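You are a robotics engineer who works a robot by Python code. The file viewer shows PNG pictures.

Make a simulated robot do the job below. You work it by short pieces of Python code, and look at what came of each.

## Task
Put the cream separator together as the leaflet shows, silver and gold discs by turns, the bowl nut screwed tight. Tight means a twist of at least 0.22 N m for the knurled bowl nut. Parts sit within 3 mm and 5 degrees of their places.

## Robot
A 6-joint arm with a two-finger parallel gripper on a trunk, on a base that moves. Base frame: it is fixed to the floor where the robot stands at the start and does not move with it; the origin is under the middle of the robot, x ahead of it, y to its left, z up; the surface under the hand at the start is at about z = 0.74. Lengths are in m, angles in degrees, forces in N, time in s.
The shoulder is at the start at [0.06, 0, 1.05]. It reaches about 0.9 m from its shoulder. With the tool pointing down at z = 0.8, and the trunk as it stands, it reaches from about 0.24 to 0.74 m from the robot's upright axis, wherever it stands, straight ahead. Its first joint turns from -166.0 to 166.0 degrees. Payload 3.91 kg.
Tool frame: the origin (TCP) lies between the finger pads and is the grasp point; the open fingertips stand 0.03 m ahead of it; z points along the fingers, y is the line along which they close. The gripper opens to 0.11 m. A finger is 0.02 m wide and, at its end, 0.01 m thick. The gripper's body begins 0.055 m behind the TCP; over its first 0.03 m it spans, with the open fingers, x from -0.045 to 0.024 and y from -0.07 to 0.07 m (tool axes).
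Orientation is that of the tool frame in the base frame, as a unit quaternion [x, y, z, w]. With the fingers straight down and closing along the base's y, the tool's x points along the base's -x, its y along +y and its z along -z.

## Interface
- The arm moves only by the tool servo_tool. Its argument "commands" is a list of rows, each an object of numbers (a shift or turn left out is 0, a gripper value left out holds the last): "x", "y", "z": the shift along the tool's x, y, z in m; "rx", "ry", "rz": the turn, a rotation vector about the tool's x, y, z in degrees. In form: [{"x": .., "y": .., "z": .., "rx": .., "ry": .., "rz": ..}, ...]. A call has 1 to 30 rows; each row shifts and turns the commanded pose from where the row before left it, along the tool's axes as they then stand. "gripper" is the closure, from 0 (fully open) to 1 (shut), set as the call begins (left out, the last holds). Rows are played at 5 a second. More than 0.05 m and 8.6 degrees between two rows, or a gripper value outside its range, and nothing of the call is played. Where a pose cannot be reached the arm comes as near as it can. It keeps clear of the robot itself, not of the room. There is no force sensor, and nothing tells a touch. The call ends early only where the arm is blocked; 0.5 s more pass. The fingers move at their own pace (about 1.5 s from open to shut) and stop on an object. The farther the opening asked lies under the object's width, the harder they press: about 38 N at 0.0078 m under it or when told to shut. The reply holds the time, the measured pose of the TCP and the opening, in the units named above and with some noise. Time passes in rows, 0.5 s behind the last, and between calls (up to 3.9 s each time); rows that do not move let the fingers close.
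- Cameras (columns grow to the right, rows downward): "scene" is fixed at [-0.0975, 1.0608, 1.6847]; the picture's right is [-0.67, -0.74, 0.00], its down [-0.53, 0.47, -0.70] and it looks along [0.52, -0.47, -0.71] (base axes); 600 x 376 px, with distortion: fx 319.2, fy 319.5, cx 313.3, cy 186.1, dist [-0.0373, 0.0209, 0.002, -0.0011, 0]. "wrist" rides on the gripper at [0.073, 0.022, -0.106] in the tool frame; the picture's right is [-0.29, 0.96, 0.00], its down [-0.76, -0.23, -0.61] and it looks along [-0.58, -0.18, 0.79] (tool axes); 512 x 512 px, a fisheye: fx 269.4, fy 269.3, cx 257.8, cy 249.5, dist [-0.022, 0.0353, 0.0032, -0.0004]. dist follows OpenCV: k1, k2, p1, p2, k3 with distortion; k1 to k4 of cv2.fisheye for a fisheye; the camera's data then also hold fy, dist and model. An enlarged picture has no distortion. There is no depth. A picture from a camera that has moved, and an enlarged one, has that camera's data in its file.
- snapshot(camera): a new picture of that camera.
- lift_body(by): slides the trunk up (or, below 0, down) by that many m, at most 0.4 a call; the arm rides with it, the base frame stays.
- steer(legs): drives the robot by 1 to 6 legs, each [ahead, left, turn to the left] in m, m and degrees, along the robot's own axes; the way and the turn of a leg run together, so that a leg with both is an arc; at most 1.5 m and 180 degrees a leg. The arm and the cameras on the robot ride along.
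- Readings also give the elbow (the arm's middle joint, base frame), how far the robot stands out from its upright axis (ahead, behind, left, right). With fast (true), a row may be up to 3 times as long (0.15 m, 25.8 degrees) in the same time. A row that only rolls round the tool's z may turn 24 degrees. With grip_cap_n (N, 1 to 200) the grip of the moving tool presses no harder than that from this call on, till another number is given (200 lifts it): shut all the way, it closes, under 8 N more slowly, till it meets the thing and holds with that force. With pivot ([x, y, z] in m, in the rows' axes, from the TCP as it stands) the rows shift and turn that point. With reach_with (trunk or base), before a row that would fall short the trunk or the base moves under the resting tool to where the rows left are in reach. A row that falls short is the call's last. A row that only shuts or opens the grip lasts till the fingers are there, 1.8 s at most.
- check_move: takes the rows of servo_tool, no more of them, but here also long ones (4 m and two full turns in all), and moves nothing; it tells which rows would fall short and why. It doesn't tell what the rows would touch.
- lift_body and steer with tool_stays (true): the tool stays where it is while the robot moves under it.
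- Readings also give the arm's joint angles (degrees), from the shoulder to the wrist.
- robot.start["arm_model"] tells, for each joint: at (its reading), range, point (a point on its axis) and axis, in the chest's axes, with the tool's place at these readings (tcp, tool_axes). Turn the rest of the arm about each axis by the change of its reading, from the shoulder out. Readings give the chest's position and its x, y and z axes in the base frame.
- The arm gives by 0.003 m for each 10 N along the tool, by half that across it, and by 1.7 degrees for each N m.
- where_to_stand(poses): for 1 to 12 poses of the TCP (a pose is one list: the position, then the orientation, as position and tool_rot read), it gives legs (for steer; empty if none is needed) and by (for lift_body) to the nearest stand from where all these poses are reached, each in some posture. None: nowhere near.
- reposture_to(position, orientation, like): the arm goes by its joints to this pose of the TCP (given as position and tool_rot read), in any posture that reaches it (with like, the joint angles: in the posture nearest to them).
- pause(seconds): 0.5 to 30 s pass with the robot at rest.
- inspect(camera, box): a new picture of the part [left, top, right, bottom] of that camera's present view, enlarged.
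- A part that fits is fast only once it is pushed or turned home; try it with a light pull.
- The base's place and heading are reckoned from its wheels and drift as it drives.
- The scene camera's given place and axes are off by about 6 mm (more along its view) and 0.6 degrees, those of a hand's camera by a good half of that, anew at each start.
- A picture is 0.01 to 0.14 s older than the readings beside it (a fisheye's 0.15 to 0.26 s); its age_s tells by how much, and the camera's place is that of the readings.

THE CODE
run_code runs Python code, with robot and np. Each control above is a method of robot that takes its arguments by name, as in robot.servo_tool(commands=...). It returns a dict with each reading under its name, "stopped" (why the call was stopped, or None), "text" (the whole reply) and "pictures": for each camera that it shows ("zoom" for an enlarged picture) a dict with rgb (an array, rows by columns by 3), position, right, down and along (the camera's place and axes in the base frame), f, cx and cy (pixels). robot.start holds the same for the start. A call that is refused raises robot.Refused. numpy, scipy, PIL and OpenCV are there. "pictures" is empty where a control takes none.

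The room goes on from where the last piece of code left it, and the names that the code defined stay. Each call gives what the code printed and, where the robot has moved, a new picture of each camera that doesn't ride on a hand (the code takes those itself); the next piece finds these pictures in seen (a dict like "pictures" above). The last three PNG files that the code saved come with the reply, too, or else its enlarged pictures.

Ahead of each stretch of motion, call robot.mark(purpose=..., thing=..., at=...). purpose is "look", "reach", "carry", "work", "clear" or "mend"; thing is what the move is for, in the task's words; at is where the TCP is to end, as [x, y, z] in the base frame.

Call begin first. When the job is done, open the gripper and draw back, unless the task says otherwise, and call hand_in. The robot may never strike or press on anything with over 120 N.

Request:
begin()

```text
The code runs in /workdir/runs/start0.
t: 0.0
position: [0.4281, -0.1745, 1.1158]
tool_rot: [0.0, 1.0, 0.001, 0.0]
gripper_width: 0.1099
joint angles: [25.4, 17.4, 0.0, 82.3, 0.0, 80.3, -25.4]
elbow: [0.1321, -0.0317, 1.4077]
trunk travel left (down, up): [-0.49, 0.1]
robot x, y, heading: [0.0005, 0.0007, -0.2]
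stands out: [0.479, 0.296, 0.296, 0.296]
chest position: [0.0006, -0.0003, 1.0503]
chest axes: [[1.0, 0.0, -0.0004], [0.0, 1.0, -0.0001], [0.0004, 0.0001, 1.0]]
at 0 s; pictures: scene
```

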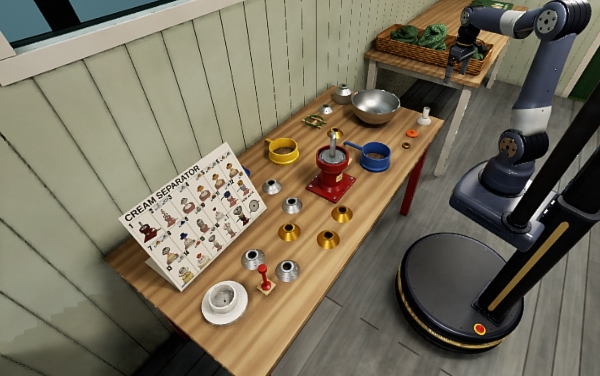

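```python
import pprint
from PIL import Image
print({k:v for k,v in robot.start.items() if k not in('pictures',)})
def sv(p,name):
    Image.fromarray(p['rgb']).save(name)
def meta(p): return {k:v for k,v in p.items() if k!='rgb'}
r=robot.inspect(camera='scene',box=[110,135,280,300]); print(r['text']); z=r['pictures']['zoom']; print(meta(z), z['rgb'].shape); sv(z,'leaf.png')
r=robot.snapshot(camera='wrist'); w=r['pictures']['wrist']; print(meta(w)); sv(w,'w0.png')
r=robot.inspect(camera='scene',box=[250,70,450,220]);  z=r['pictures']['zoom']; sv(z,'parts1.png')
```

```text
{'stopped': None, 'text': 't: 0.0\nposition: [0.4281, -0.1745, 1.1158]\ntool_rot: [0.0, 1.0, 0.001, 0.0]\ngripper_width: 0.1099\njoint angles: [25.4, 17.4, 0.0, 82.3, 0.0, 80.3, -25.4]\nelbow: [0.1321, -0.0317, 1.4077]\ntrunk travel left (down, up): [-0.49, 0.1]\nrobot x, y, heading: [0.0005, 0.0007, -0.2]\nstands out: [0.479, 0.296, 0.296, 0.296]\nchest position: [0.0006, -0.0003, 1.0503]\nchest axes: [[1.0, 0.0, -0.0004], [0.0, 1.0, -0.0001], [0.0004, 0.0001, 1.0]]', 't': 0.0, 'position': [0.4281, -0.1745, 1.1158], 'tool_rot': [0.0, 1.0, 0.001, 0.0], 'gripper_width': 0.1099, 'joint angles': [25.4, 17.4, 0.0, 82.3, 0.0, 80.3, -25.4], 'elbow': [0.1321, -0.0317, 1.4077], 'trunk travel left (down, up)': [-0.49, 0.1], 'robot x, y, heading': [0.0005, 0.0007, -0.2], 'stands out': [0.479, 0.296, 0.296, 0.296], 'chest position': [0.0006, -0.0003, 1.0503], 'chest axes': [[1.0, 0.0, -0.0004], [0.0, 1.0, -0.0001], [0.0004, 0.0001, 1.0]], 'arm_model': {'at': [25.44, 17.41, 0.0, 82.26, 0.0, 80.33, -25.44], 'range': [[-164.0, 164.0], [-84.0, 118.0], [0.0, 0.0], [2.0, 152.0], [-164.0, 164.0], [-115.0, 115.0], [-172.0, 172.0]], 'point': [[0.0596, -0.0001, -0.1654], [0.0595, -0.0001, 0.0002], [0.089, -0.0142, 0.1044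], [0.1319, -0.0347, 0.3565], [0.2231, -0.078, 0.3089], [0.4265, -0.1748, 0.2706], [0.4265, -0.1748, 0.2006]], 'axis': [[0.0004, 0.0001, -1.0], [0.4296, 0.903, 0.0003], [0.0, 0.0, 0.0], [0.4296, 0.903, 0.0003], [0.8903, -0.4235, -0.1677], [0.4296, 0.903, 0.0002], [0.0004, 0.0001, -1.0]], 'slides': [False, False, False, False, False, False, False], 'tcp': [0.4266, -0.1747, 0.0656], 'tool_axes': [[-1.0, 0.0, -0.0004], [0.0, 1.0, 0.0001], [0.0004, 0.0001, -1.0]]}}
2.26 times; it has an f, cx and cy of its own
{'position': array([-0.0975,  1.0608,  1.6847]), 'right': array([-0.6688, -0.7435,  0.    ]), 'down': array([-0.5281,  0.475 , -0.7039]), 'along': array([ 0.5233, -0.4707, -0.7103]), 'f': 721.1, 'cx': 569.7, 'cy': 117.2, 'age_s': 0.099} (377, 600, 3)
{'position': array([ 0.3565, -0.1524,  1.2219]), 'right': array([ 0.2896,  0.9572, -0.0016]), 'down': array([ 0.7602, -0.229 ,  0.608 ]), 'along': array([ 0.5816, -0.1772, -0.7939]), 'f': 269.4, 'cx': 257.8, 'cy': 249.5, 'fy': 269.3, 'dist': array([-0.022 ,  0.0353,  0.0032, -0.0004]), 'model': 'fisheye', 'age_s': 0.252}
at 0 s; pictures: leaf.png, w0.png, parts1.png
```

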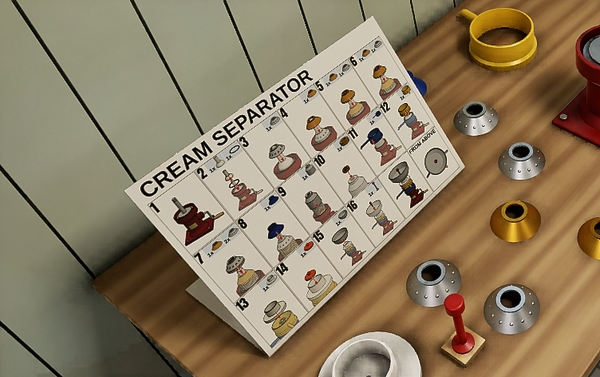

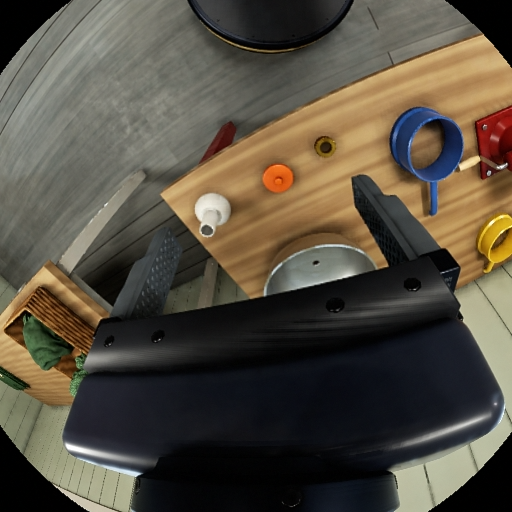

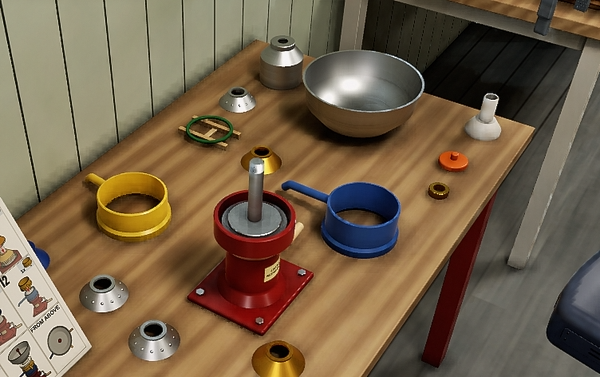

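```python
import cv2
def ray(p,u,v):
    if p.get('model')=='fisheye':
        K=np.array([[p['f'],0,p['cx']],[0,p['fy'],p['cy']],[0,0,1]])
        xy=cv2.fisheye.undistortPoints(np.array([[[u,v]]],float),K,np.array(p['dist'],float))[0,0]
    elif 'dist' in p:
        K=np.array([[p['f'],0,p['cx']],[0,p['fy'],p['cy']],[0,0,1]])
        xy=cv2.undistortPoints(np.array([[[u,v]]],float),K,np.array(p['dist'],float))[0,0]
    else:
        xy=[(u-p['cx'])/p['f'],(v-p['cy'])/p['f']]
    d=p['right']*xy[0]+p['down']*xy[1]+p['along']
    return d/np.linalg.norm(d)
def proj(p,X):
    X=np.atleast_2d(np.array(X,float))-p['position']
    c=np.stack([X@p['right'],X@p['down'],X@p['along']],-1)
    if p.get('model')=='fisheye':
        r=np.hypot(c[:,0],c[:,1]); th=np.arctan2(r,c[:,2]); k=p['dist']
        td=th*(1+k[0]*th**2+k[1]*th**4+k[2]*th**6+k[3]*th**8)
        s=td/np.maximum(r,1e-9)
        return np.stack([p['f']*c[:,0]*s+p['cx'],p['fy']*c[:,1]*s+p['cy']],-1)
    x=c[:,0]/c[:,2]; y=c[:,1]/c[:,2]
    if 'dist' in p:
        k1,k2,p1,p2,k3=p['dist']; r2=x*x+y*y; s=1+k1*r2+k2*r2**2+k3*r2**3
        x,y=x*s+2*p1*x*y+p2*(r2+2*x*x), y*s+p1*(r2+2*y*y)+2*p2*x*y
    return np.stack([p['f']*x+p['cx'],p.get('fy',p['f'])*y+p['cy']],-1)
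def onz(p,u,v,z):
    d=ray(p,u,v); return p['position']+d*(z-p['position'][2])/d[2]
def zoom(cam,box):
    return robot.inspect(camera=cam,box=[float(b) for b in box])['pictures']['zoom']
L0=zoom('scene',[110,135,280,300])
tiles=[]
for x0 in (105,150,190):
    for y0 in (135,170,205,240):
        tiles.append(zoom('scene',[x0,y0,x0+100,y0+62]))
print([meta(t) for t in tiles[:2]])
# homography in normalised camera coords
cor=np.array([[124,191],[373,16],[465,166],[270,356]],float)
corn=(cor-[L0['cx'],L0['cy']])/L0['f']
W,H=1800,1270
Hm=cv2.getPerspectiveTransform(np.float32([[0,0],[W,0],[W,H],[0,H]]),np.float32(corn))
uu,vv=np.meshgrid(np.arange(W),np.arange(H))
q=np.stack([uu,vv,np.ones_like(uu)],-1)@Hm.T; q=q[...,:2]/q[...,2:]
acc=np.zeros((H,W,3)); wt=np.zeros((H,W))
for t in tiles:
    mx=(q[...,0]*t['f']+t['cx']).astype(np.float32); my=(q[...,1]*t['f']+t['cy']).astype(np.float32)
    im=cv2.remap(t['rgb'],mx,my,cv2.INTER_CUBIC)
    ok=(mx>3)&(mx<t['rgb'].shape[1]-4)&(my>3)&(my<t['rgb'].shape[0]-4)
    acc+=im*ok[...,None]; wt+=ok
leaf=(acc/np.maximum(wt,1)[...,None]).astype(np.uint8)
Image.fromarray(leaf).save('leaf.png')
```

```text
[{'position': array([-0.0975,  1.0608,  1.6847]), 'right': array([-0.6688, -0.7435,  0.    ]), 'down': array([-0.5281,  0.475 , -0.7039]), 'along': array([ 0.5233, -0.4707, -0.7103]), 'f': 1876.7, 'cx': 1238.3, 'cy': 309.2, 'age_s': 0.099}, {'position': array([-0.0975,  1.0608,  1.6847]), 'right': array([-0.6688, -0.7435,  0.    ]), 'down': array([-0.5281,  0.475 , -0.7039]), 'along': array([ 0.5233, -0.4707, -0.7103]), 'f': 1879.9, 'cx': 1239.4, 'cy': 101.3, 'age_s': 0.099}]
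at 0 s; pictures: leaf.png
```

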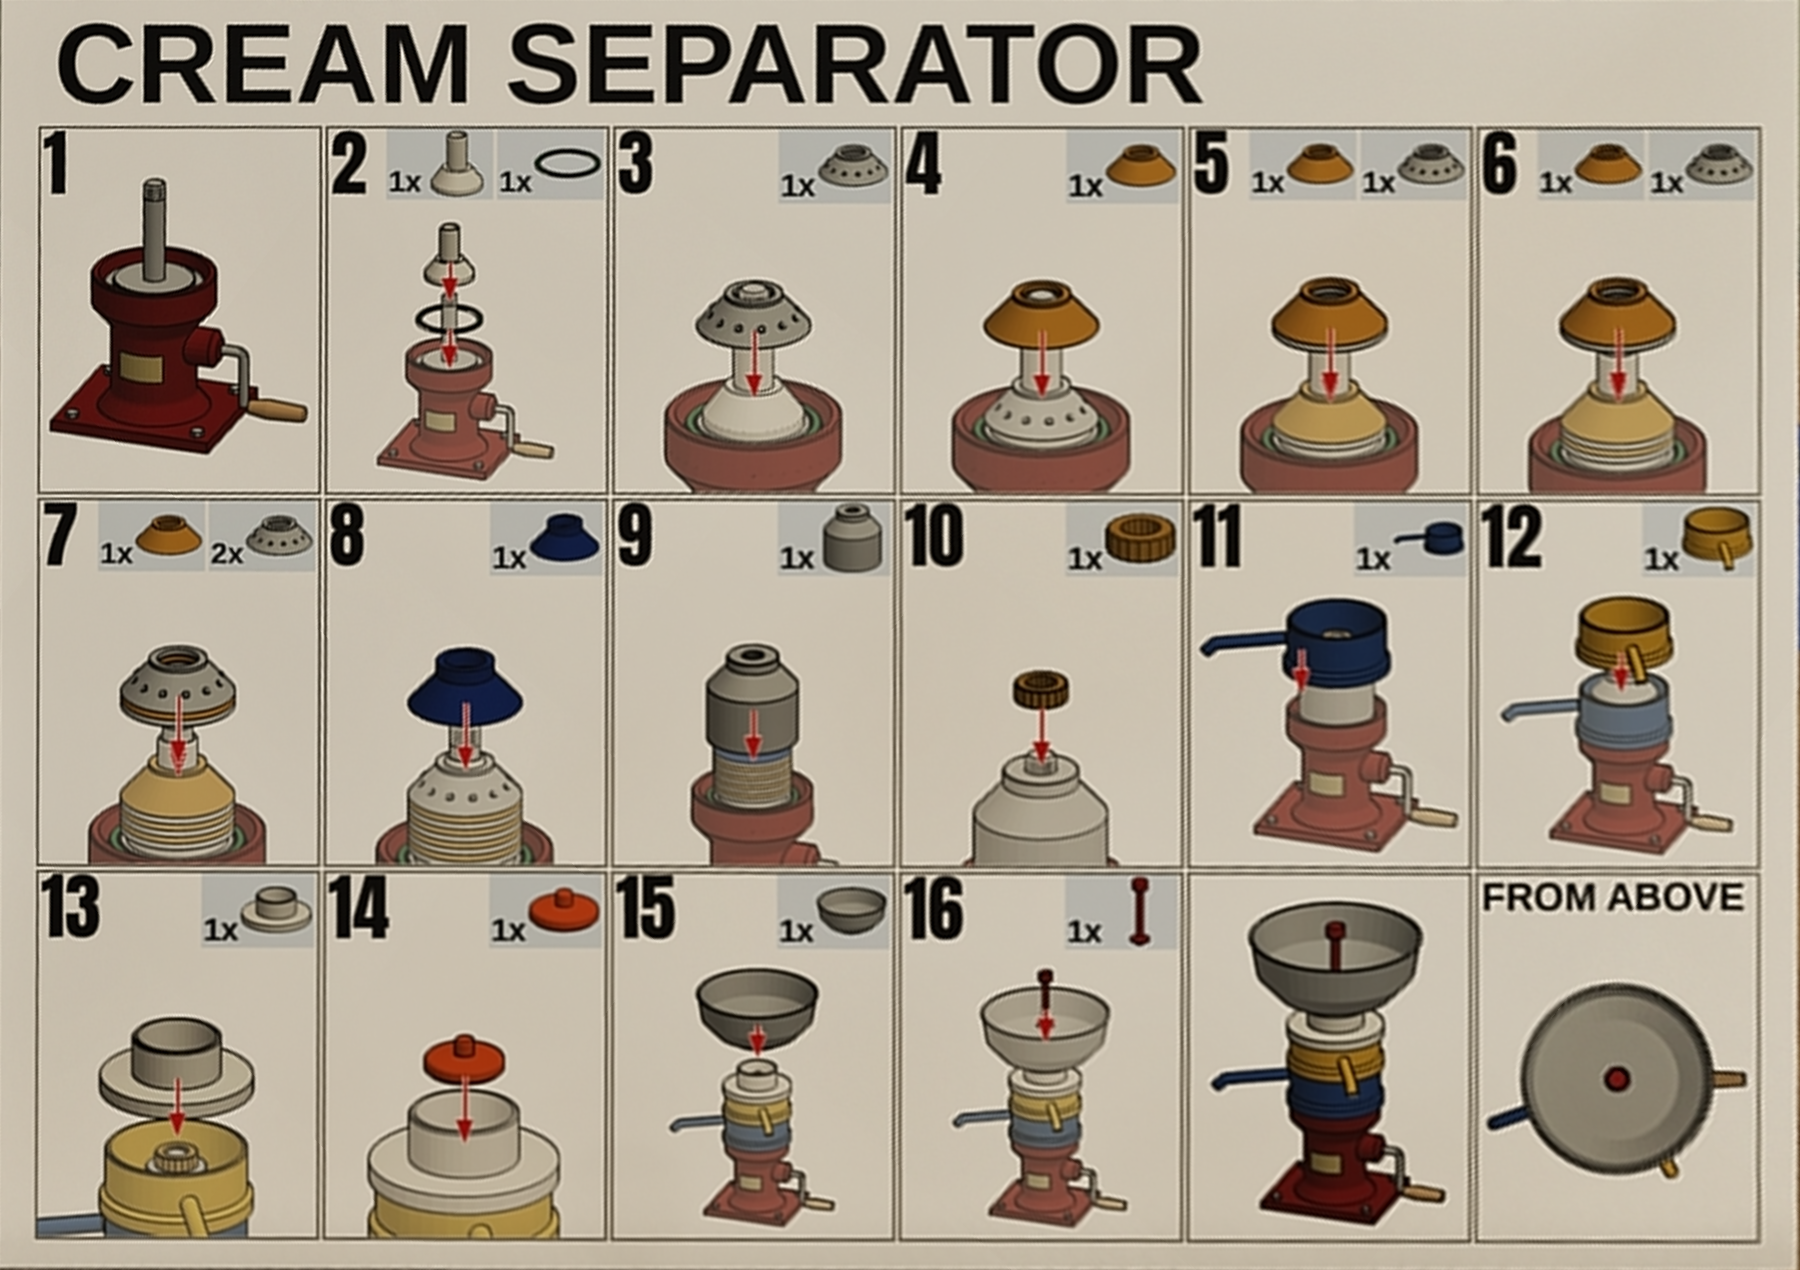

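```python
def mosaic(cam,x0,y0,x1,y1,name=None,step=(90,55),size=(100,62),scale=1.0):
    ts=[]
    xs=np.arange(x0,max(x1-size[0],x0)+step[0],step[0]); ys=np.arange(y0,max(y1-size[1],y0)+step[1],step[1])
    for x in xs:
        for y in ys:
            xx=min(x,600-size[0]); yy=min(y,376-size[1])
            ts.append(zoom(cam,[xx,yy,xx+size[0],yy+size[1]]))
    f=1900.*scale
    base=robot.start['pictures']['scene']
    cx=(base['cx']-x0)*f/base['f']; cy=(base['cy']-y0)*f/base['f']
    W=int((x1-x0)*f/base['f']); H=int((y1-y0)*f/base['f'])
    uu,vv=np.meshgrid(np.arange(W),np.arange(H))
    acc=np.zeros((H,W,3)); wt=np.zeros((H,W))
    for t in ts:
        mx=((uu-cx)/f*t['f']+t['cx']).astype(np.float32); my=((vv-cy)/f*t['f']+t['cy']).astype(np.float32)
        im=cv2.remap(t['rgb'],mx,my,cv2.INTER_CUBIC)
        ok=(mx>2)&(mx<t['rgb'].shape[1]-3)&(my>2)&(my<t['rgb'].shape[0]-3)
        acc+=im*ok[...,None]; wt+=ok
    out=dict(position=ts[0]['position'],right=ts[0]['right'],down=ts[0]['down'],along=ts[0]['along'],f=f,cx=cx,cy=cy,rgb=(acc/np.maximum(wt,1)[...,None]).astype(np.uint8))
    if name: sv(out,name)
    return out
MA=mosaic('scene',235,70,445,215,'ma.png')
MB=mosaic('scene',180,165,380,340,'mb.png')
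Image.fromarray(leaf[870:1245,1185:1765]).resize((1740,1125),Image.BICUBIC).save('leaf_end.png')
```

```text
at 0 s; pictures: ma.png, mb.png, leaf_end.png
```

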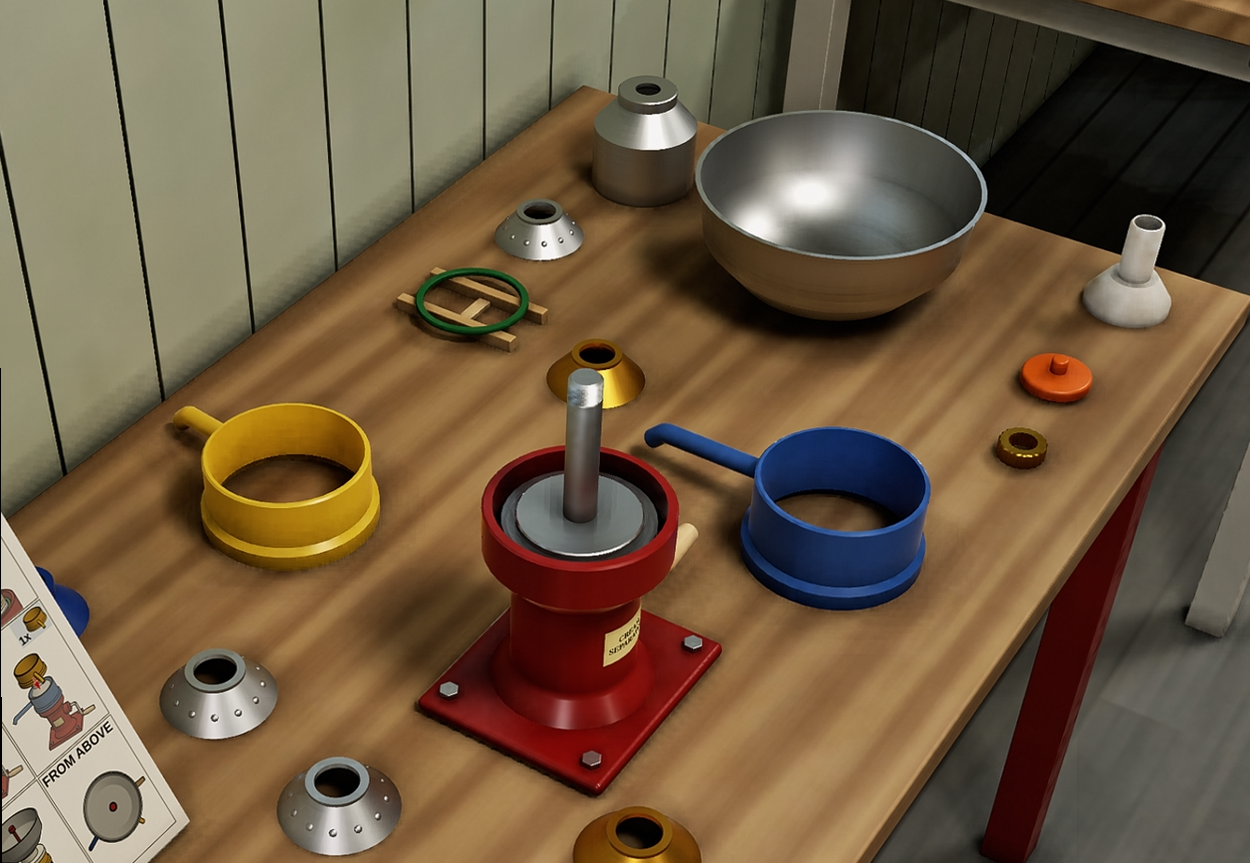

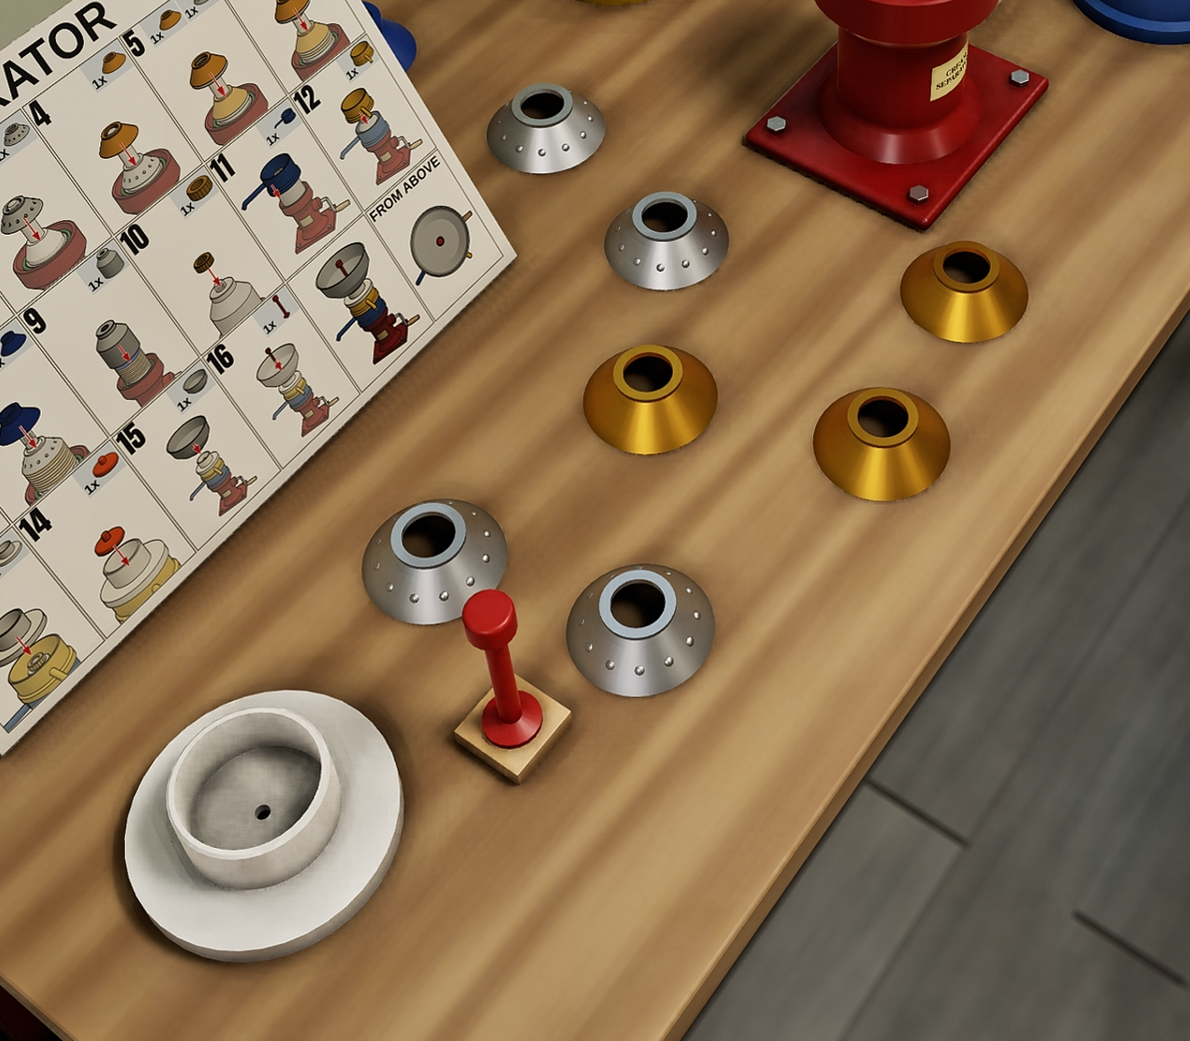

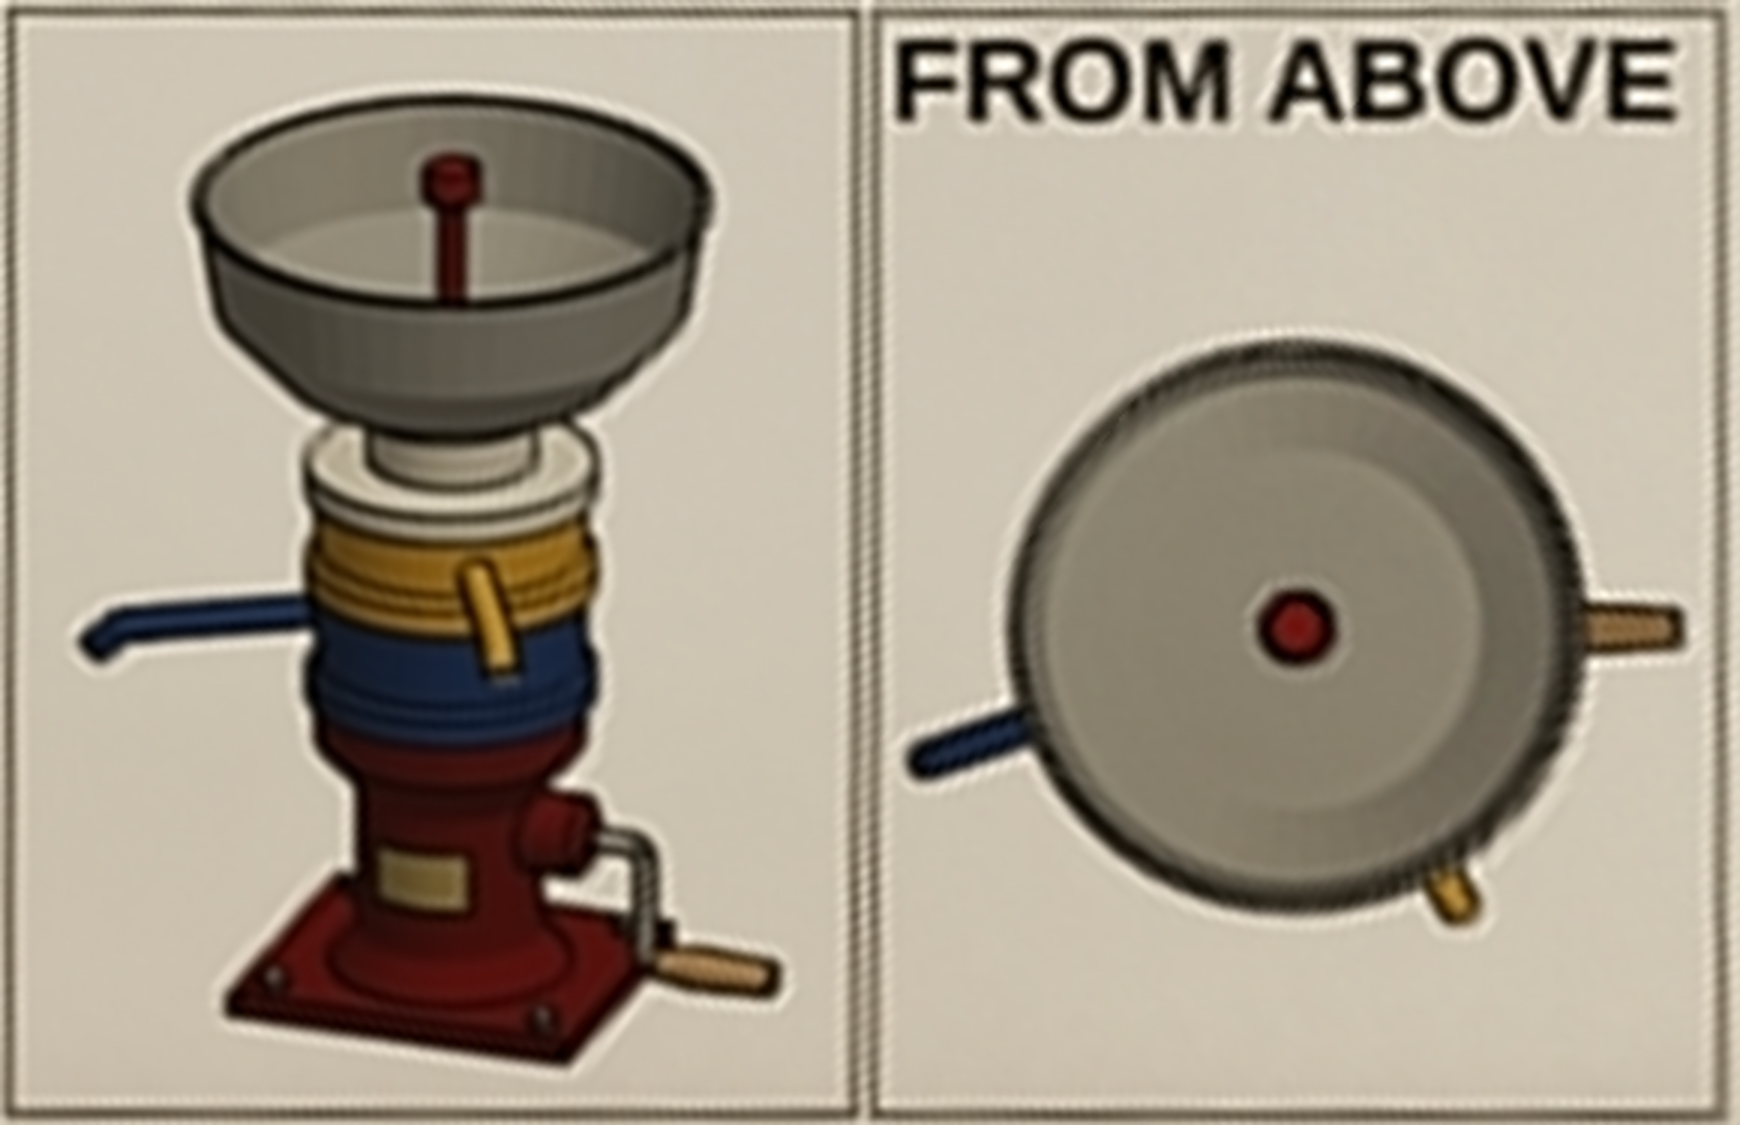

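```python
np.set_printoptions(precision=4,suppress=True)
W0=w
WZ1=zoom('wrist',[170,110,350,250]); sv(WZ1,'wz1.png'); print(meta(WZ1),WZ1['rgb'].shape)
WZ2=zoom('wrist',[370,85,512,285]); sv(WZ2,'wz2.png'); print(meta(WZ2))
for n,(u,v,z) in dict(hood=(644,175,.74),s_far=(539,238,.74),ring=(472,300,.755),g_far=(596,380,.74),tank=(841,184,.84),dist=(1127,300,.74),flo=(1056,382,.74),nut=(1021,452,.74),blue=(833,548,.74),yel=(290,510,.74),base=(570,690,.75),s1=(219,698,.74),s2=(339,808,.74),bdisc=(35,610,.74),
    c1=(584,86,.74),c2=(1250,295,.74)).items():
    print(n,onz(MA,u,v,z))
for n,(u,v,z) in dict(s1=(546,130,.74),s2=(666,244,.74),g1=(964,294,.74),g2=(650,400,.74),g3=(881,444,.74),s3=(435,562,.74),s4=(640,632,.74),plug=(513,725,.75),cov=(264,825,.755),leafr=(517,260,.74),leafl=(0,757,.74),e1=(683,1040,.74),e2=(1189,280,.74)).items():
    print(n,onz(MB,u,v,z))
```

```text
{'position': array([ 0.3565, -0.1524,  1.2219]), 'right': array([ 0.2896,  0.9572, -0.0016]), 'down': array([ 0.7602, -0.229 ,  0.608 ]), 'along': array([ 0.5816, -0.1772, -0.7939]), 'f': 663.9, 'cx': 248.9, 'cy': 454.1, 'age_s': 0.252} (512, 512, 3)
{'position': array([ 0.3565, -0.1524,  1.2219]), 'right': array([ 0.2896,  0.9572, -0.0016]), 'down': array([ 0.7602, -0.229 ,  0.608 ]), 'along': array([ 0.5816, -0.1772, -0.7939]), 'f': 413.1, 'cx': -171.1, 'cy': 433.1, 'age_s': 0.252}
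hood [ 1.0019 -0.1573  0.74  ]
s_far [ 0.9885 -0.0059  0.74  ]
ring [0.9382 0.1223 0.755 ]
g_far [0.7979 0.1093 0.74  ]
tank [ 0.7631 -0.1424  0.84  ]
dist [ 0.5697 -0.3211  0.74  ]
flo [ 0.5392 -0.1741  0.74  ]
nut [ 0.5018 -0.0752  0.74  ]
blue [0.5261 0.1265 0.74  ]
yel [0.836  0.4042 0.74  ]
base [0.5437 0.3871 0.75  ]
s1 [0.7087 0.5674 0.74  ]
s2 [0.5738 0.5697 0.74  ]
bdisc [0.8712 0.6132 0.74  ]
c1 [ 1.1656 -0.2375  0.74  ]
c2 [ 0.5017 -0.4084  0.74  ]
s1 [0.7109 0.5662 0.74  ]
s2 [0.573  0.5707 0.74  ]
g1 [0.4117 0.4552 0.74  ]
g2 [0.4814 0.6583 0.74  ]
g3 [0.3633 0.5756 0.74  ]
s3 [0.4747 0.821  0.74  ]
s4 [0.3618 0.7619 0.74  ]
plug [0.3591 0.8492 0.75  ]
cov [0.3967 0.9758 0.755 ]
leafr [0.6274 0.652  0.74  ]
leafl [0.5299 1.0584 0.74  ]
e1 [0.1799 0.8817 0.74  ]
e2 [0.3224 0.3384 0.74  ]
at 0 s; pictures: wz1.png, wz2.png
```

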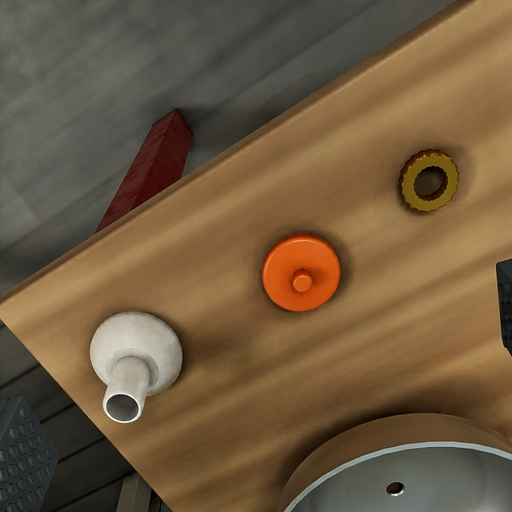

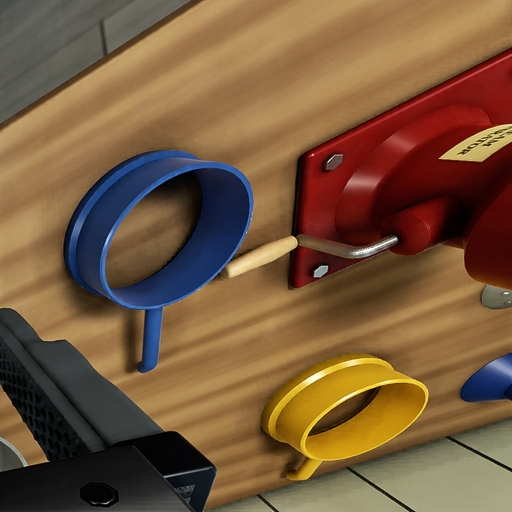

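```python
MR=mosaic('scene',390,0,600,360,None,scale=0.6); sv(MR,'mr.png')
G=zoom('scene',[420,15,520,90]); sv(G,'g.png')
S=zoom('scene',[290,125,380,205]); sv(S,'s.png')
```

```text
at 0 s; pictures: mr.png, g.png, s.png
```

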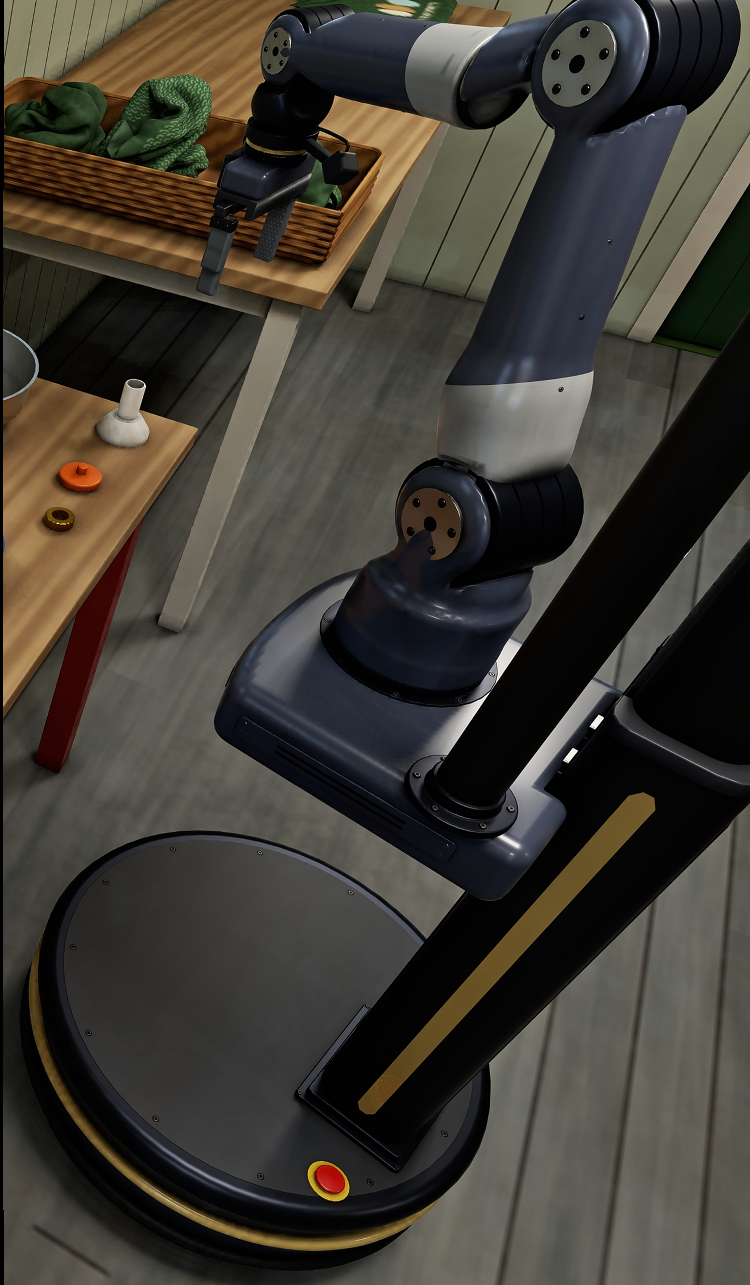

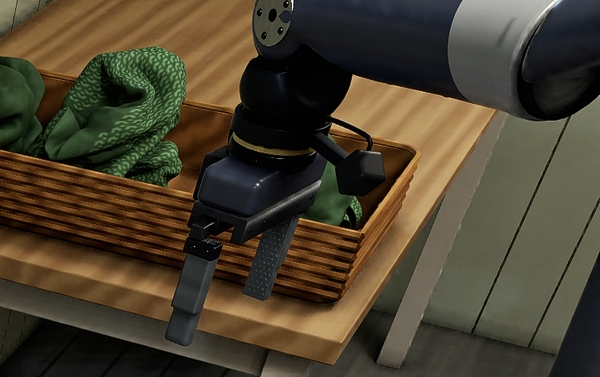

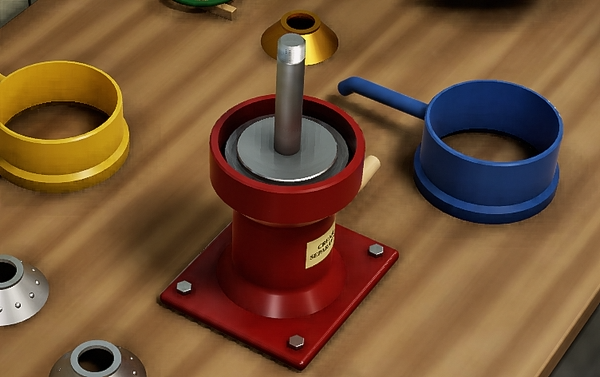

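```python
def tri(obs):
    A=np.zeros((3,3)); b=np.zeros(3); rs=[]
    for p,u,v in obs:
        d=ray(p,u,v); M=np.eye(3)-np.outer(d,d); A+=M; b+=M@p['position']; rs.append((M,p['position']))
    X=np.linalg.solve(A,b)
    return X,[round(float(np.linalg.norm(M@(X-o))),4) for M,o in rs]
print('dist top',tri([(MA,1148,223),(WZ1,122,407)]))
print('float knob',tri([(MA,1060,360),(WZ1,302,283)]))
print('nut',tri([(MA,1022,441),(WZ1,430,181)]))
print('bolt',tri([(MA,693,642),(WZ2,335,162)]))
print('corner',tri([(MA,1250,295),(WZ1,0,303)]))
print('spout tip',tri([(MA,652,440),(WZ2,145,367)]))
for (u,v) in [(240,680),(360,572),(430,760),(540,800),(620,690)]:
    print('shelf top',onz(MR,u,v,0.885))
for z in (0.76,0.78,0.8,0.82): print(z,onz(MR,218,738,z),onz(MR,495,900,z))
print('fingertips',proj(G,[[0.4281,-0.1745+0.06,1.1158-0.03],[0.4281,-0.1745-0.06,1.1158-0.03]]))
```

```text
dist top (array([ 0.5752, -0.3168,  0.8214]), [0.0065, 0.0065])
float knob (array([ 0.5469, -0.1735,  0.7633]), [0.0063, 0.0063])
nut (array([ 0.5077, -0.0736,  0.7523]), [0.005, 0.005])
bolt (array([0.5221, 0.292 , 0.7554]), [0.005, 0.005])
corner (array([ 0.5048, -0.4017,  0.7442]), [0.0055, 0.0055])
spout tip (array([0.7003, 0.1502, 0.7612]), [0.0064, 0.0064])
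shelf top [0.141  0.1726 0.885 ]
shelf top [ 0.1404 -0.0691  0.885 ]
shelf top [-0.0287  0.1354  0.885 ]
shelf top [-0.1145  0.1087  0.885 ]
shelf top [-0.1117 -0.0883  0.885 ]
0.76 [0.1481 0.1295 0.76  ] [-0.1373  0.1161  0.76  ]
0.78 [0.1428 0.1497 0.78  ] [-0.1364  0.1365  0.78  ]
0.8 [0.1375 0.1698 0.8   ] [-0.1356  0.157   0.8   ]
0.82 [0.1322 0.19   0.82  ] [-0.1347  0.1774  0.82  ]
fingertips [[172.1464 335.2466]
 [249.458  290.1276]]
at 0 s; pictures: none, as the robot has not moved
```

```python
from scipy.optimize import least_squares
from scipy.ndimage import map_coordinates, gaussian_filter
def zat(cam,X,half,pic=None):
    base=pic if pic is not None else (robot.start['pictures']['scene'] if cam=='scene' else robot.snapshot(camera='wrist')['pictures']['wrist'])
    u,v=proj(base,X)[0]
    if cam=='scene': box=[u-half,v-half*0.627,u+half,v+half*0.627]; W,H=600,376
    else: box=[u-half,v-half,u+half,v+half]; W,H=512,512
    dx=max(0,-box[0])-max(0,box[2]-W); dy=max(0,-box[1])-max(0,box[3]-H)
    return zoom(cam,[box[0]+dx,box[1]+dy,box[2]+dx,box[3]+dy])
def crop(p,X,half,s=4):
    u,v=proj(p,X)[0]; hx,hy=(half,half) if np.isscalar(half) else half
    x0=int(round(u-hx)); y0=int(round(v-hy))
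    M=np.float32([[s,0,-x0*s+(s-1)/2],[0,s,-y0*s+(s-1)/2]])
    q={k:v for k,v in p.items()}
    q['rgb']=cv2.warpAffine(p['rgb'],M,(int(2*hx*s),int(2*hy*s)),flags=cv2.INTER_CUBIC)
    q['f']=p['f']*s; q['cx']=(p['cx']-x0)*s+(s-1)/2; q['cy']=(p['cy']-y0)*s+(s-1)/2
    if 'fy' in p: q['fy']=p['fy']*s
    return q
t=zat('scene',[0.3618,0.7619,0.75],16); print(meta(t)); sv(t,'a.png')
t2=zat('scene',[0.9885,-0.0059,0.75],12); print(meta(t2)); sv(t2,'b.png')
t3=zat('scene',[0.9382,0.1223,0.755],16); print(meta(t3)); sv(t3,'c.png')
```

```text
{'position': array([-0.0975,  1.0608,  1.6847]), 'right': array([-0.6688, -0.7435,  0.    ]), 'down': array([-0.5281,  0.475 , -0.7039]), 'along': array([ 0.5233, -0.4707, -0.7103]), 'f': 4803.6, 'cx': 690.5, 'cy': -1069.2, 'age_s': 0.099}
{'position': array([-0.0975,  1.0608,  1.6847]), 'right': array([-0.6688, -0.7435,  0.    ]), 'down': array([-0.5281,  0.475 , -0.7039]), 'along': array([ 0.5233, -0.4707, -0.7103]), 'f': 4803.6, 'cx': 114.8, 'cy': 1358.2, 'age_s': 0.099}
{'position': array([-0.0975,  1.0608,  1.6847]), 'right': array([-0.6688, -0.7435,  0.    ]), 'down': array([-0.5281,  0.475 , -0.7039]), 'along': array([ 0.5233, -0.4707, -0.7103]), 'f': 4803.6, 'cx': 284.6, 'cy': 1176.9, 'age_s': 0.099}
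at 0 s; pictures: a.png, b.png, c.png
```

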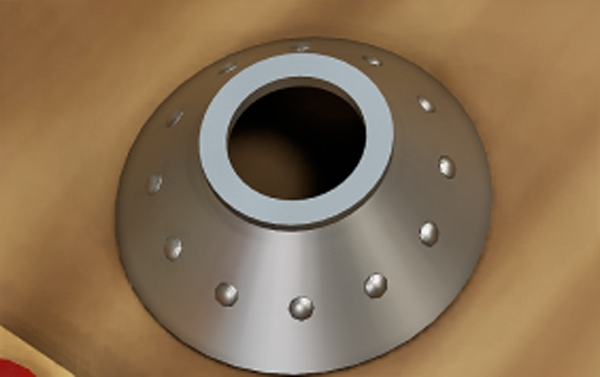

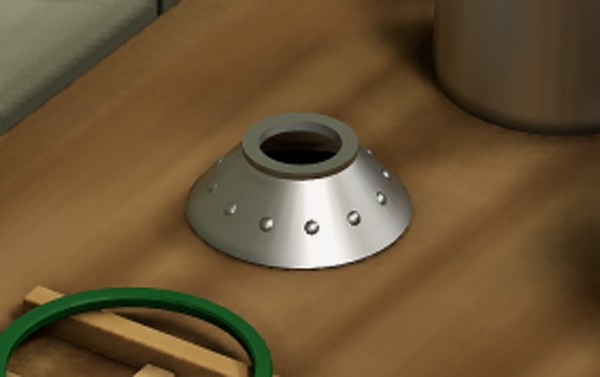

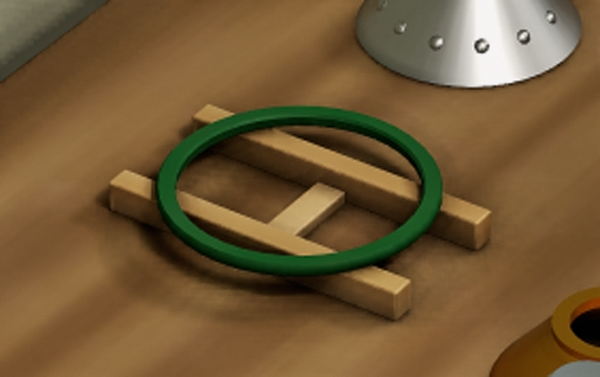

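```python
def circ(c,r,n=90,a0=0,a1=360,ax=None):
    a=np.radians(np.linspace(a0,a1,n,endpoint=(a1-a0)<360))
    if ax is None: e1,e2=np.array([1.,0,0]),np.array([0,1.,0])
    else:
        ax=np.array(ax,float)/np.linalg.norm(ax); e1=np.array([1.,0,0])-ax*ax[0]; e1/=np.linalg.norm(e1); e2=np.cross(ax,e1)
    return np.array(c,float)+r*(np.cos(a)[:,None]*e1+np.sin(a)[:,None]*e2)
def onz_many(p,pts,z): return np.array([onz(p,u,v,z) for u,v in pts])
def fitc(p,pts,z):
    P=onz_many(p,pts,z)[:,:2]
    f=least_squares(lambda x:np.linalg.norm(P-x[:2],axis=1)-x[2],[*P.mean(0),0.02])
    return f.x,np.abs(f.fun).max()
def fitc_axis(p,pts,xy,z0):
    def res(x):
        P=onz_many(p,pts,x[0])[:,:2]; return np.linalg.norm(P-np.array(xy),axis=1)-x[1]
    f=least_squares(res,[z0,0.02]); return f.x,np.abs(f.fun).max()
def draw(p,circs,name=None,pts=(),th=1):
    im=p['rgb'].copy()
    for c in circs:
        uv=proj(p,c if isinstance(c,np.ndarray) else circ(*c))
        for q in uv:
            if np.all(np.abs(q)<1e4): cv2.circle(im,(int(round(q[0]*16)),int(round(q[1]*16))),8*th,(255,0,255),-1,cv2.LINE_AA,4)
    for q in pts:
        cv2.circle(im,(int(round(q[0]*16)),int(round(q[1]*16))),16,(0,255,255),-1,cv2.LINE_AA,4)
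    if name: Image.fromarray(im).save(name)
    return im
b,e=fitc(t,[(116,215),(492,200),(305,376),(310,37),(170,325),(440,315),(165,95),(440,85)],0.74); print('disc base',b,e)
print('neck top outer',fitc_axis(t,[(199,142),(394,133),(297,53),(296,225)],b[:2],0.76))
print('neck top inner',fitc_axis(t,[(227,141),(367,135),(297,76),(296,200)],b[:2],0.76))
print('neck bottom',fitc_axis(t,[(201,160),(393,153),(296,232)],b[:2],0.76))
b,e=fitc(t2,[(186,212),(412,214),(300,269),(220,252),(380,252)],0.74); print('disc base',b,e)
print('neck top outer',fitc_axis(t2,[(243,141),(358,141),(300,112),(300,171)],b[:2],0.76))
print('neck bottom',fitc_axis(t2,[(243,149),(358,149),(300,179)],b[:2],0.76))
print('ring outer',fitc(t3,[(157,188),(443,188),(300,106),(300,272)],0.756))
print('ring inner',fitc(t3,[(176,188),(422,188),(300,122),(300,255)],0.756))
for q in [(110,208),(395,320),(411,308),(475,250),(490,240)]: print(onz(t3,*q,0.74))
for z in (0.75,0.752,0.755): print(z,onz(t3,395,293,z),onz(t3,475,224,z))
t4=zat('scene',[0.5437,0.3871,0.95],34); sv(t4,'a.png')
t5=zat('scene',[0.5697,-0.3211,0.78],18); sv(t5,'b.png')
t6=zat('scene',[1.0019,-0.1573,0.78],20); sv(t6,'c.png')
```

```text
disc base [0.3636 0.7601 0.0412] 0.0008601503861433366
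neck top outer (array([0.7663, 0.0209]), np.float64(0.0001428608230422089))
neck top inner (array([0.7664, 0.0151]), np.float64(9.99087639393971e-06))
neck bottom (array([0.7633, 0.0209]), np.float64(0.00014599871518812535))
disc base [ 0.9914 -0.0084  0.0412] 0.000383638166547115
neck top outer (array([0.767 , 0.0203]), np.float64(0.00037596758280799766))
neck bottom (array([0.7642, 0.0207]), np.float64(4.6811111577085146e-05))
ring outer (array([0.9375, 0.1228, 0.0495]), np.float64(0.0006516445444260388))
ring inner (array([0.9376, 0.1231, 0.0411]), np.float64(0.0009296176122754393))
[0.9898 0.164  0.74  ]
[0.8753 0.1358 0.74  ]
[0.8768 0.1271 0.74  ]
[0.887  0.0876 0.74  ]
[0.8879 0.0796 0.74  ]
0.75 [0.8764 0.1351 0.75  ] [0.8878 0.0872 0.75  ]
0.752 [0.8743 0.1371 0.752 ] [0.8857 0.0893 0.752 ]
0.755 [0.8711 0.14   0.755 ] [0.8825 0.0924 0.755 ]
at 0 s; pictures: a.png, b.png, c.png
```

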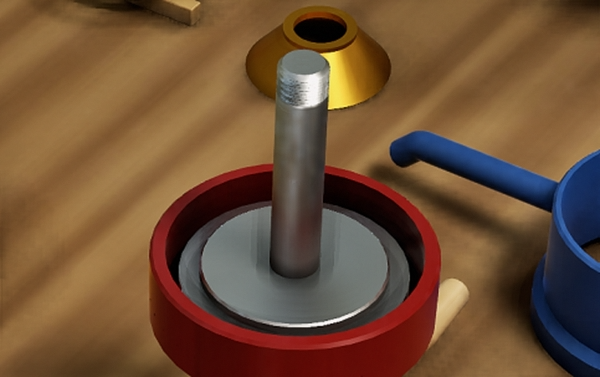

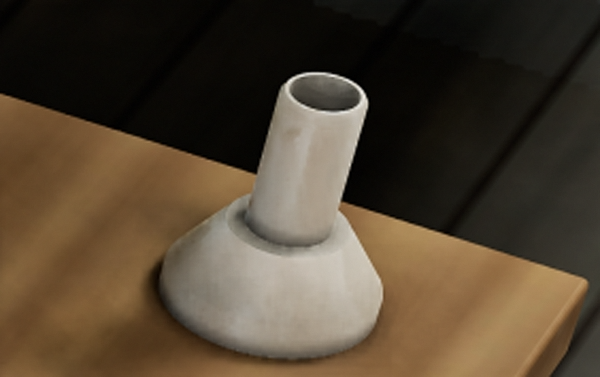

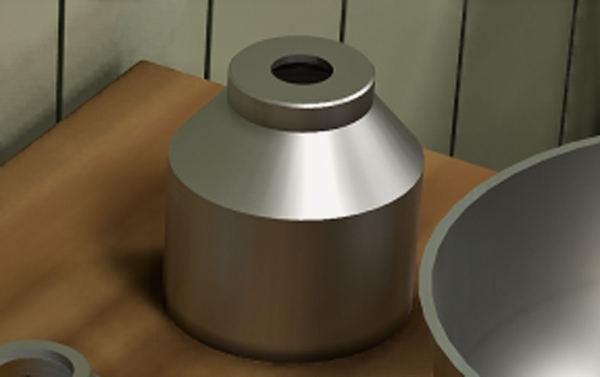

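```python
bolts=onz_many(MA,[(449,688),(591,757),(693,641)],0.754); print(bolts)
cen=(bolts[0]+bolts[2])/2; print('cen',cen, np.degrees(np.arctan2(*(bolts[2]-bolts[1])[[1,0]])),np.degrees(np.arctan2(*(bolts[0]-bolts[1])[[1,0]])))
print('rim outer',fitc_axis(t4,[(149,255),(440,262),(295,349),(250,166),(200,325),(390,328)],cen[:2],0.9))
print('rim inner',fitc_axis(t4,[(165,255),(424,260),(295,336),(250,174)],cen[:2],0.9))
print('plate',fitc_axis(t4,[(201,262),(388,264),(295,326),(240,314),(350,314)],cen[:2],0.9))
print('lower plate',fitc_axis(t4,[(179,268),(410,270),(250,206)],cen[:2],0.9))
print('sp base',fitc_axis(t4,[(270,263),(320,264),(295,279)],cen[:2],0.9))
print('sp top',fitc_axis(t4,[(281,62),(327,64),(303,50),(304,76)],cen[:2],1.0))
print('thread bottom',fitc_axis(t4,[(277,93),(328,95),(302,108)],cen[:2],1.0))
b,e=fitc(t5,[(160,297),(380,318),(275,360),(200,340),(340,352)],0.74); print('dist base',b,e)
print('dist top',fitc_axis(t5,[(286,88),(366,97),(326,72),(324,113)],b[:2],0.82))
print('dist top in',fitc_axis(t5,[(290,88),(361,97),(326,75),(324,110)],b[:2],0.82))
print('tube base',fitc_axis(t5,[(244,218),(333,228),(288,247)],b[:2],0.78))
print('cone top',fitc_axis(t5,[(229,214),(349,230),(288,257)],b[:2],0.78))
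print('cone bot',fitc_axis(t5,[(161,270),(384,297)],b[:2],0.75))
b,e=fitc(t6,[(164,305),(412,310),(288,364),(200,347),(370,351)],0.74); print('hood base',b,e)
print('hood shoulder',fitc_axis(t6,[(168,158),(424,166),(296,220)],b[:2],0.80))
print('hood neck bot',fitc_axis(t6,[(227,97),(373,100),(300,132)],b[:2],0.82))
print('hood neck top',fitc_axis(t6,[(228,70),(376,72),(302,36),(302,106)],b[:2],0.83))
print('hood hole',fitc_axis(t6,[(271,69),(334,70),(302,55),(302,85)],b[:2],0.83))
t7=zat('scene',[0.5261,0.1565,0.77],34); sv(t7,'a.png')
t8=zat('scene',[0.86,0.4042,0.77],30); sv(t8,'b.png')
t9=zat('scene',[0.52,-0.125,0.75],22); sv(t9,'c.png')
```

```text
[[0.5983 0.4508 0.754 ]
 [0.4865 0.4235 0.754 ]
 [0.5178 0.2912 0.754 ]]
cen [0.558 0.371 0.754] -76.66940633644893 13.727184614827667
rim outer (array([0.8975, 0.0636]), np.float64(0.0013205274084730212))
rim inner (array([0.8988, 0.0567]), np.float64(0.0014007718838298239))
plate (array([0.8907, 0.041 ]), np.float64(0.0013554016180864492))
lower plate (array([0.8851, 0.0511]), np.float64(0.0006029724677857756))
sp base (array([0.8915, 0.0109]), np.float64(0.0007277373542757364))
sp top (array([0.9984, 0.0093]), np.float64(0.0016778439869511927))
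thread bottom (array([0.9833, 0.0106]), np.float64(0.0014602337165842885))
dist base [ 0.5669 -0.3144  0.0375] 0.0009533283523608313
dist top (array([0.8213, 0.0131]), np.float64(0.0003838711706245779))
dist top in (array([0.8212, 0.0114]), np.float64(0.000476799872980627))
tube base (array([0.7702, 0.0148]), np.float64(6.304527113165648e-05))
cone top (array([0.7697, 0.0201]), np.float64(0.0002189136804427623))
cone bot (array([0.7472, 0.0375]), np.float64(1.6237011735142914e-15))
hood base [ 0.9951 -0.1469  0.0481] 0.0013927316206560764
hood shoulder (array([0.8005, 0.0482]), np.float64(0.0003352806544568987))
hood neck bot (array([0.8244, 0.0271]), np.float64(0.00044794546136802185))
hood neck top (array([0.8345, 0.027 ]), np.float64(0.0006811587409666815))
hood hole (array([0.8348, 0.0115]), np.float64(0.0002427527249652013))
at 0 s; pictures: a.png, b.png, c.png
```

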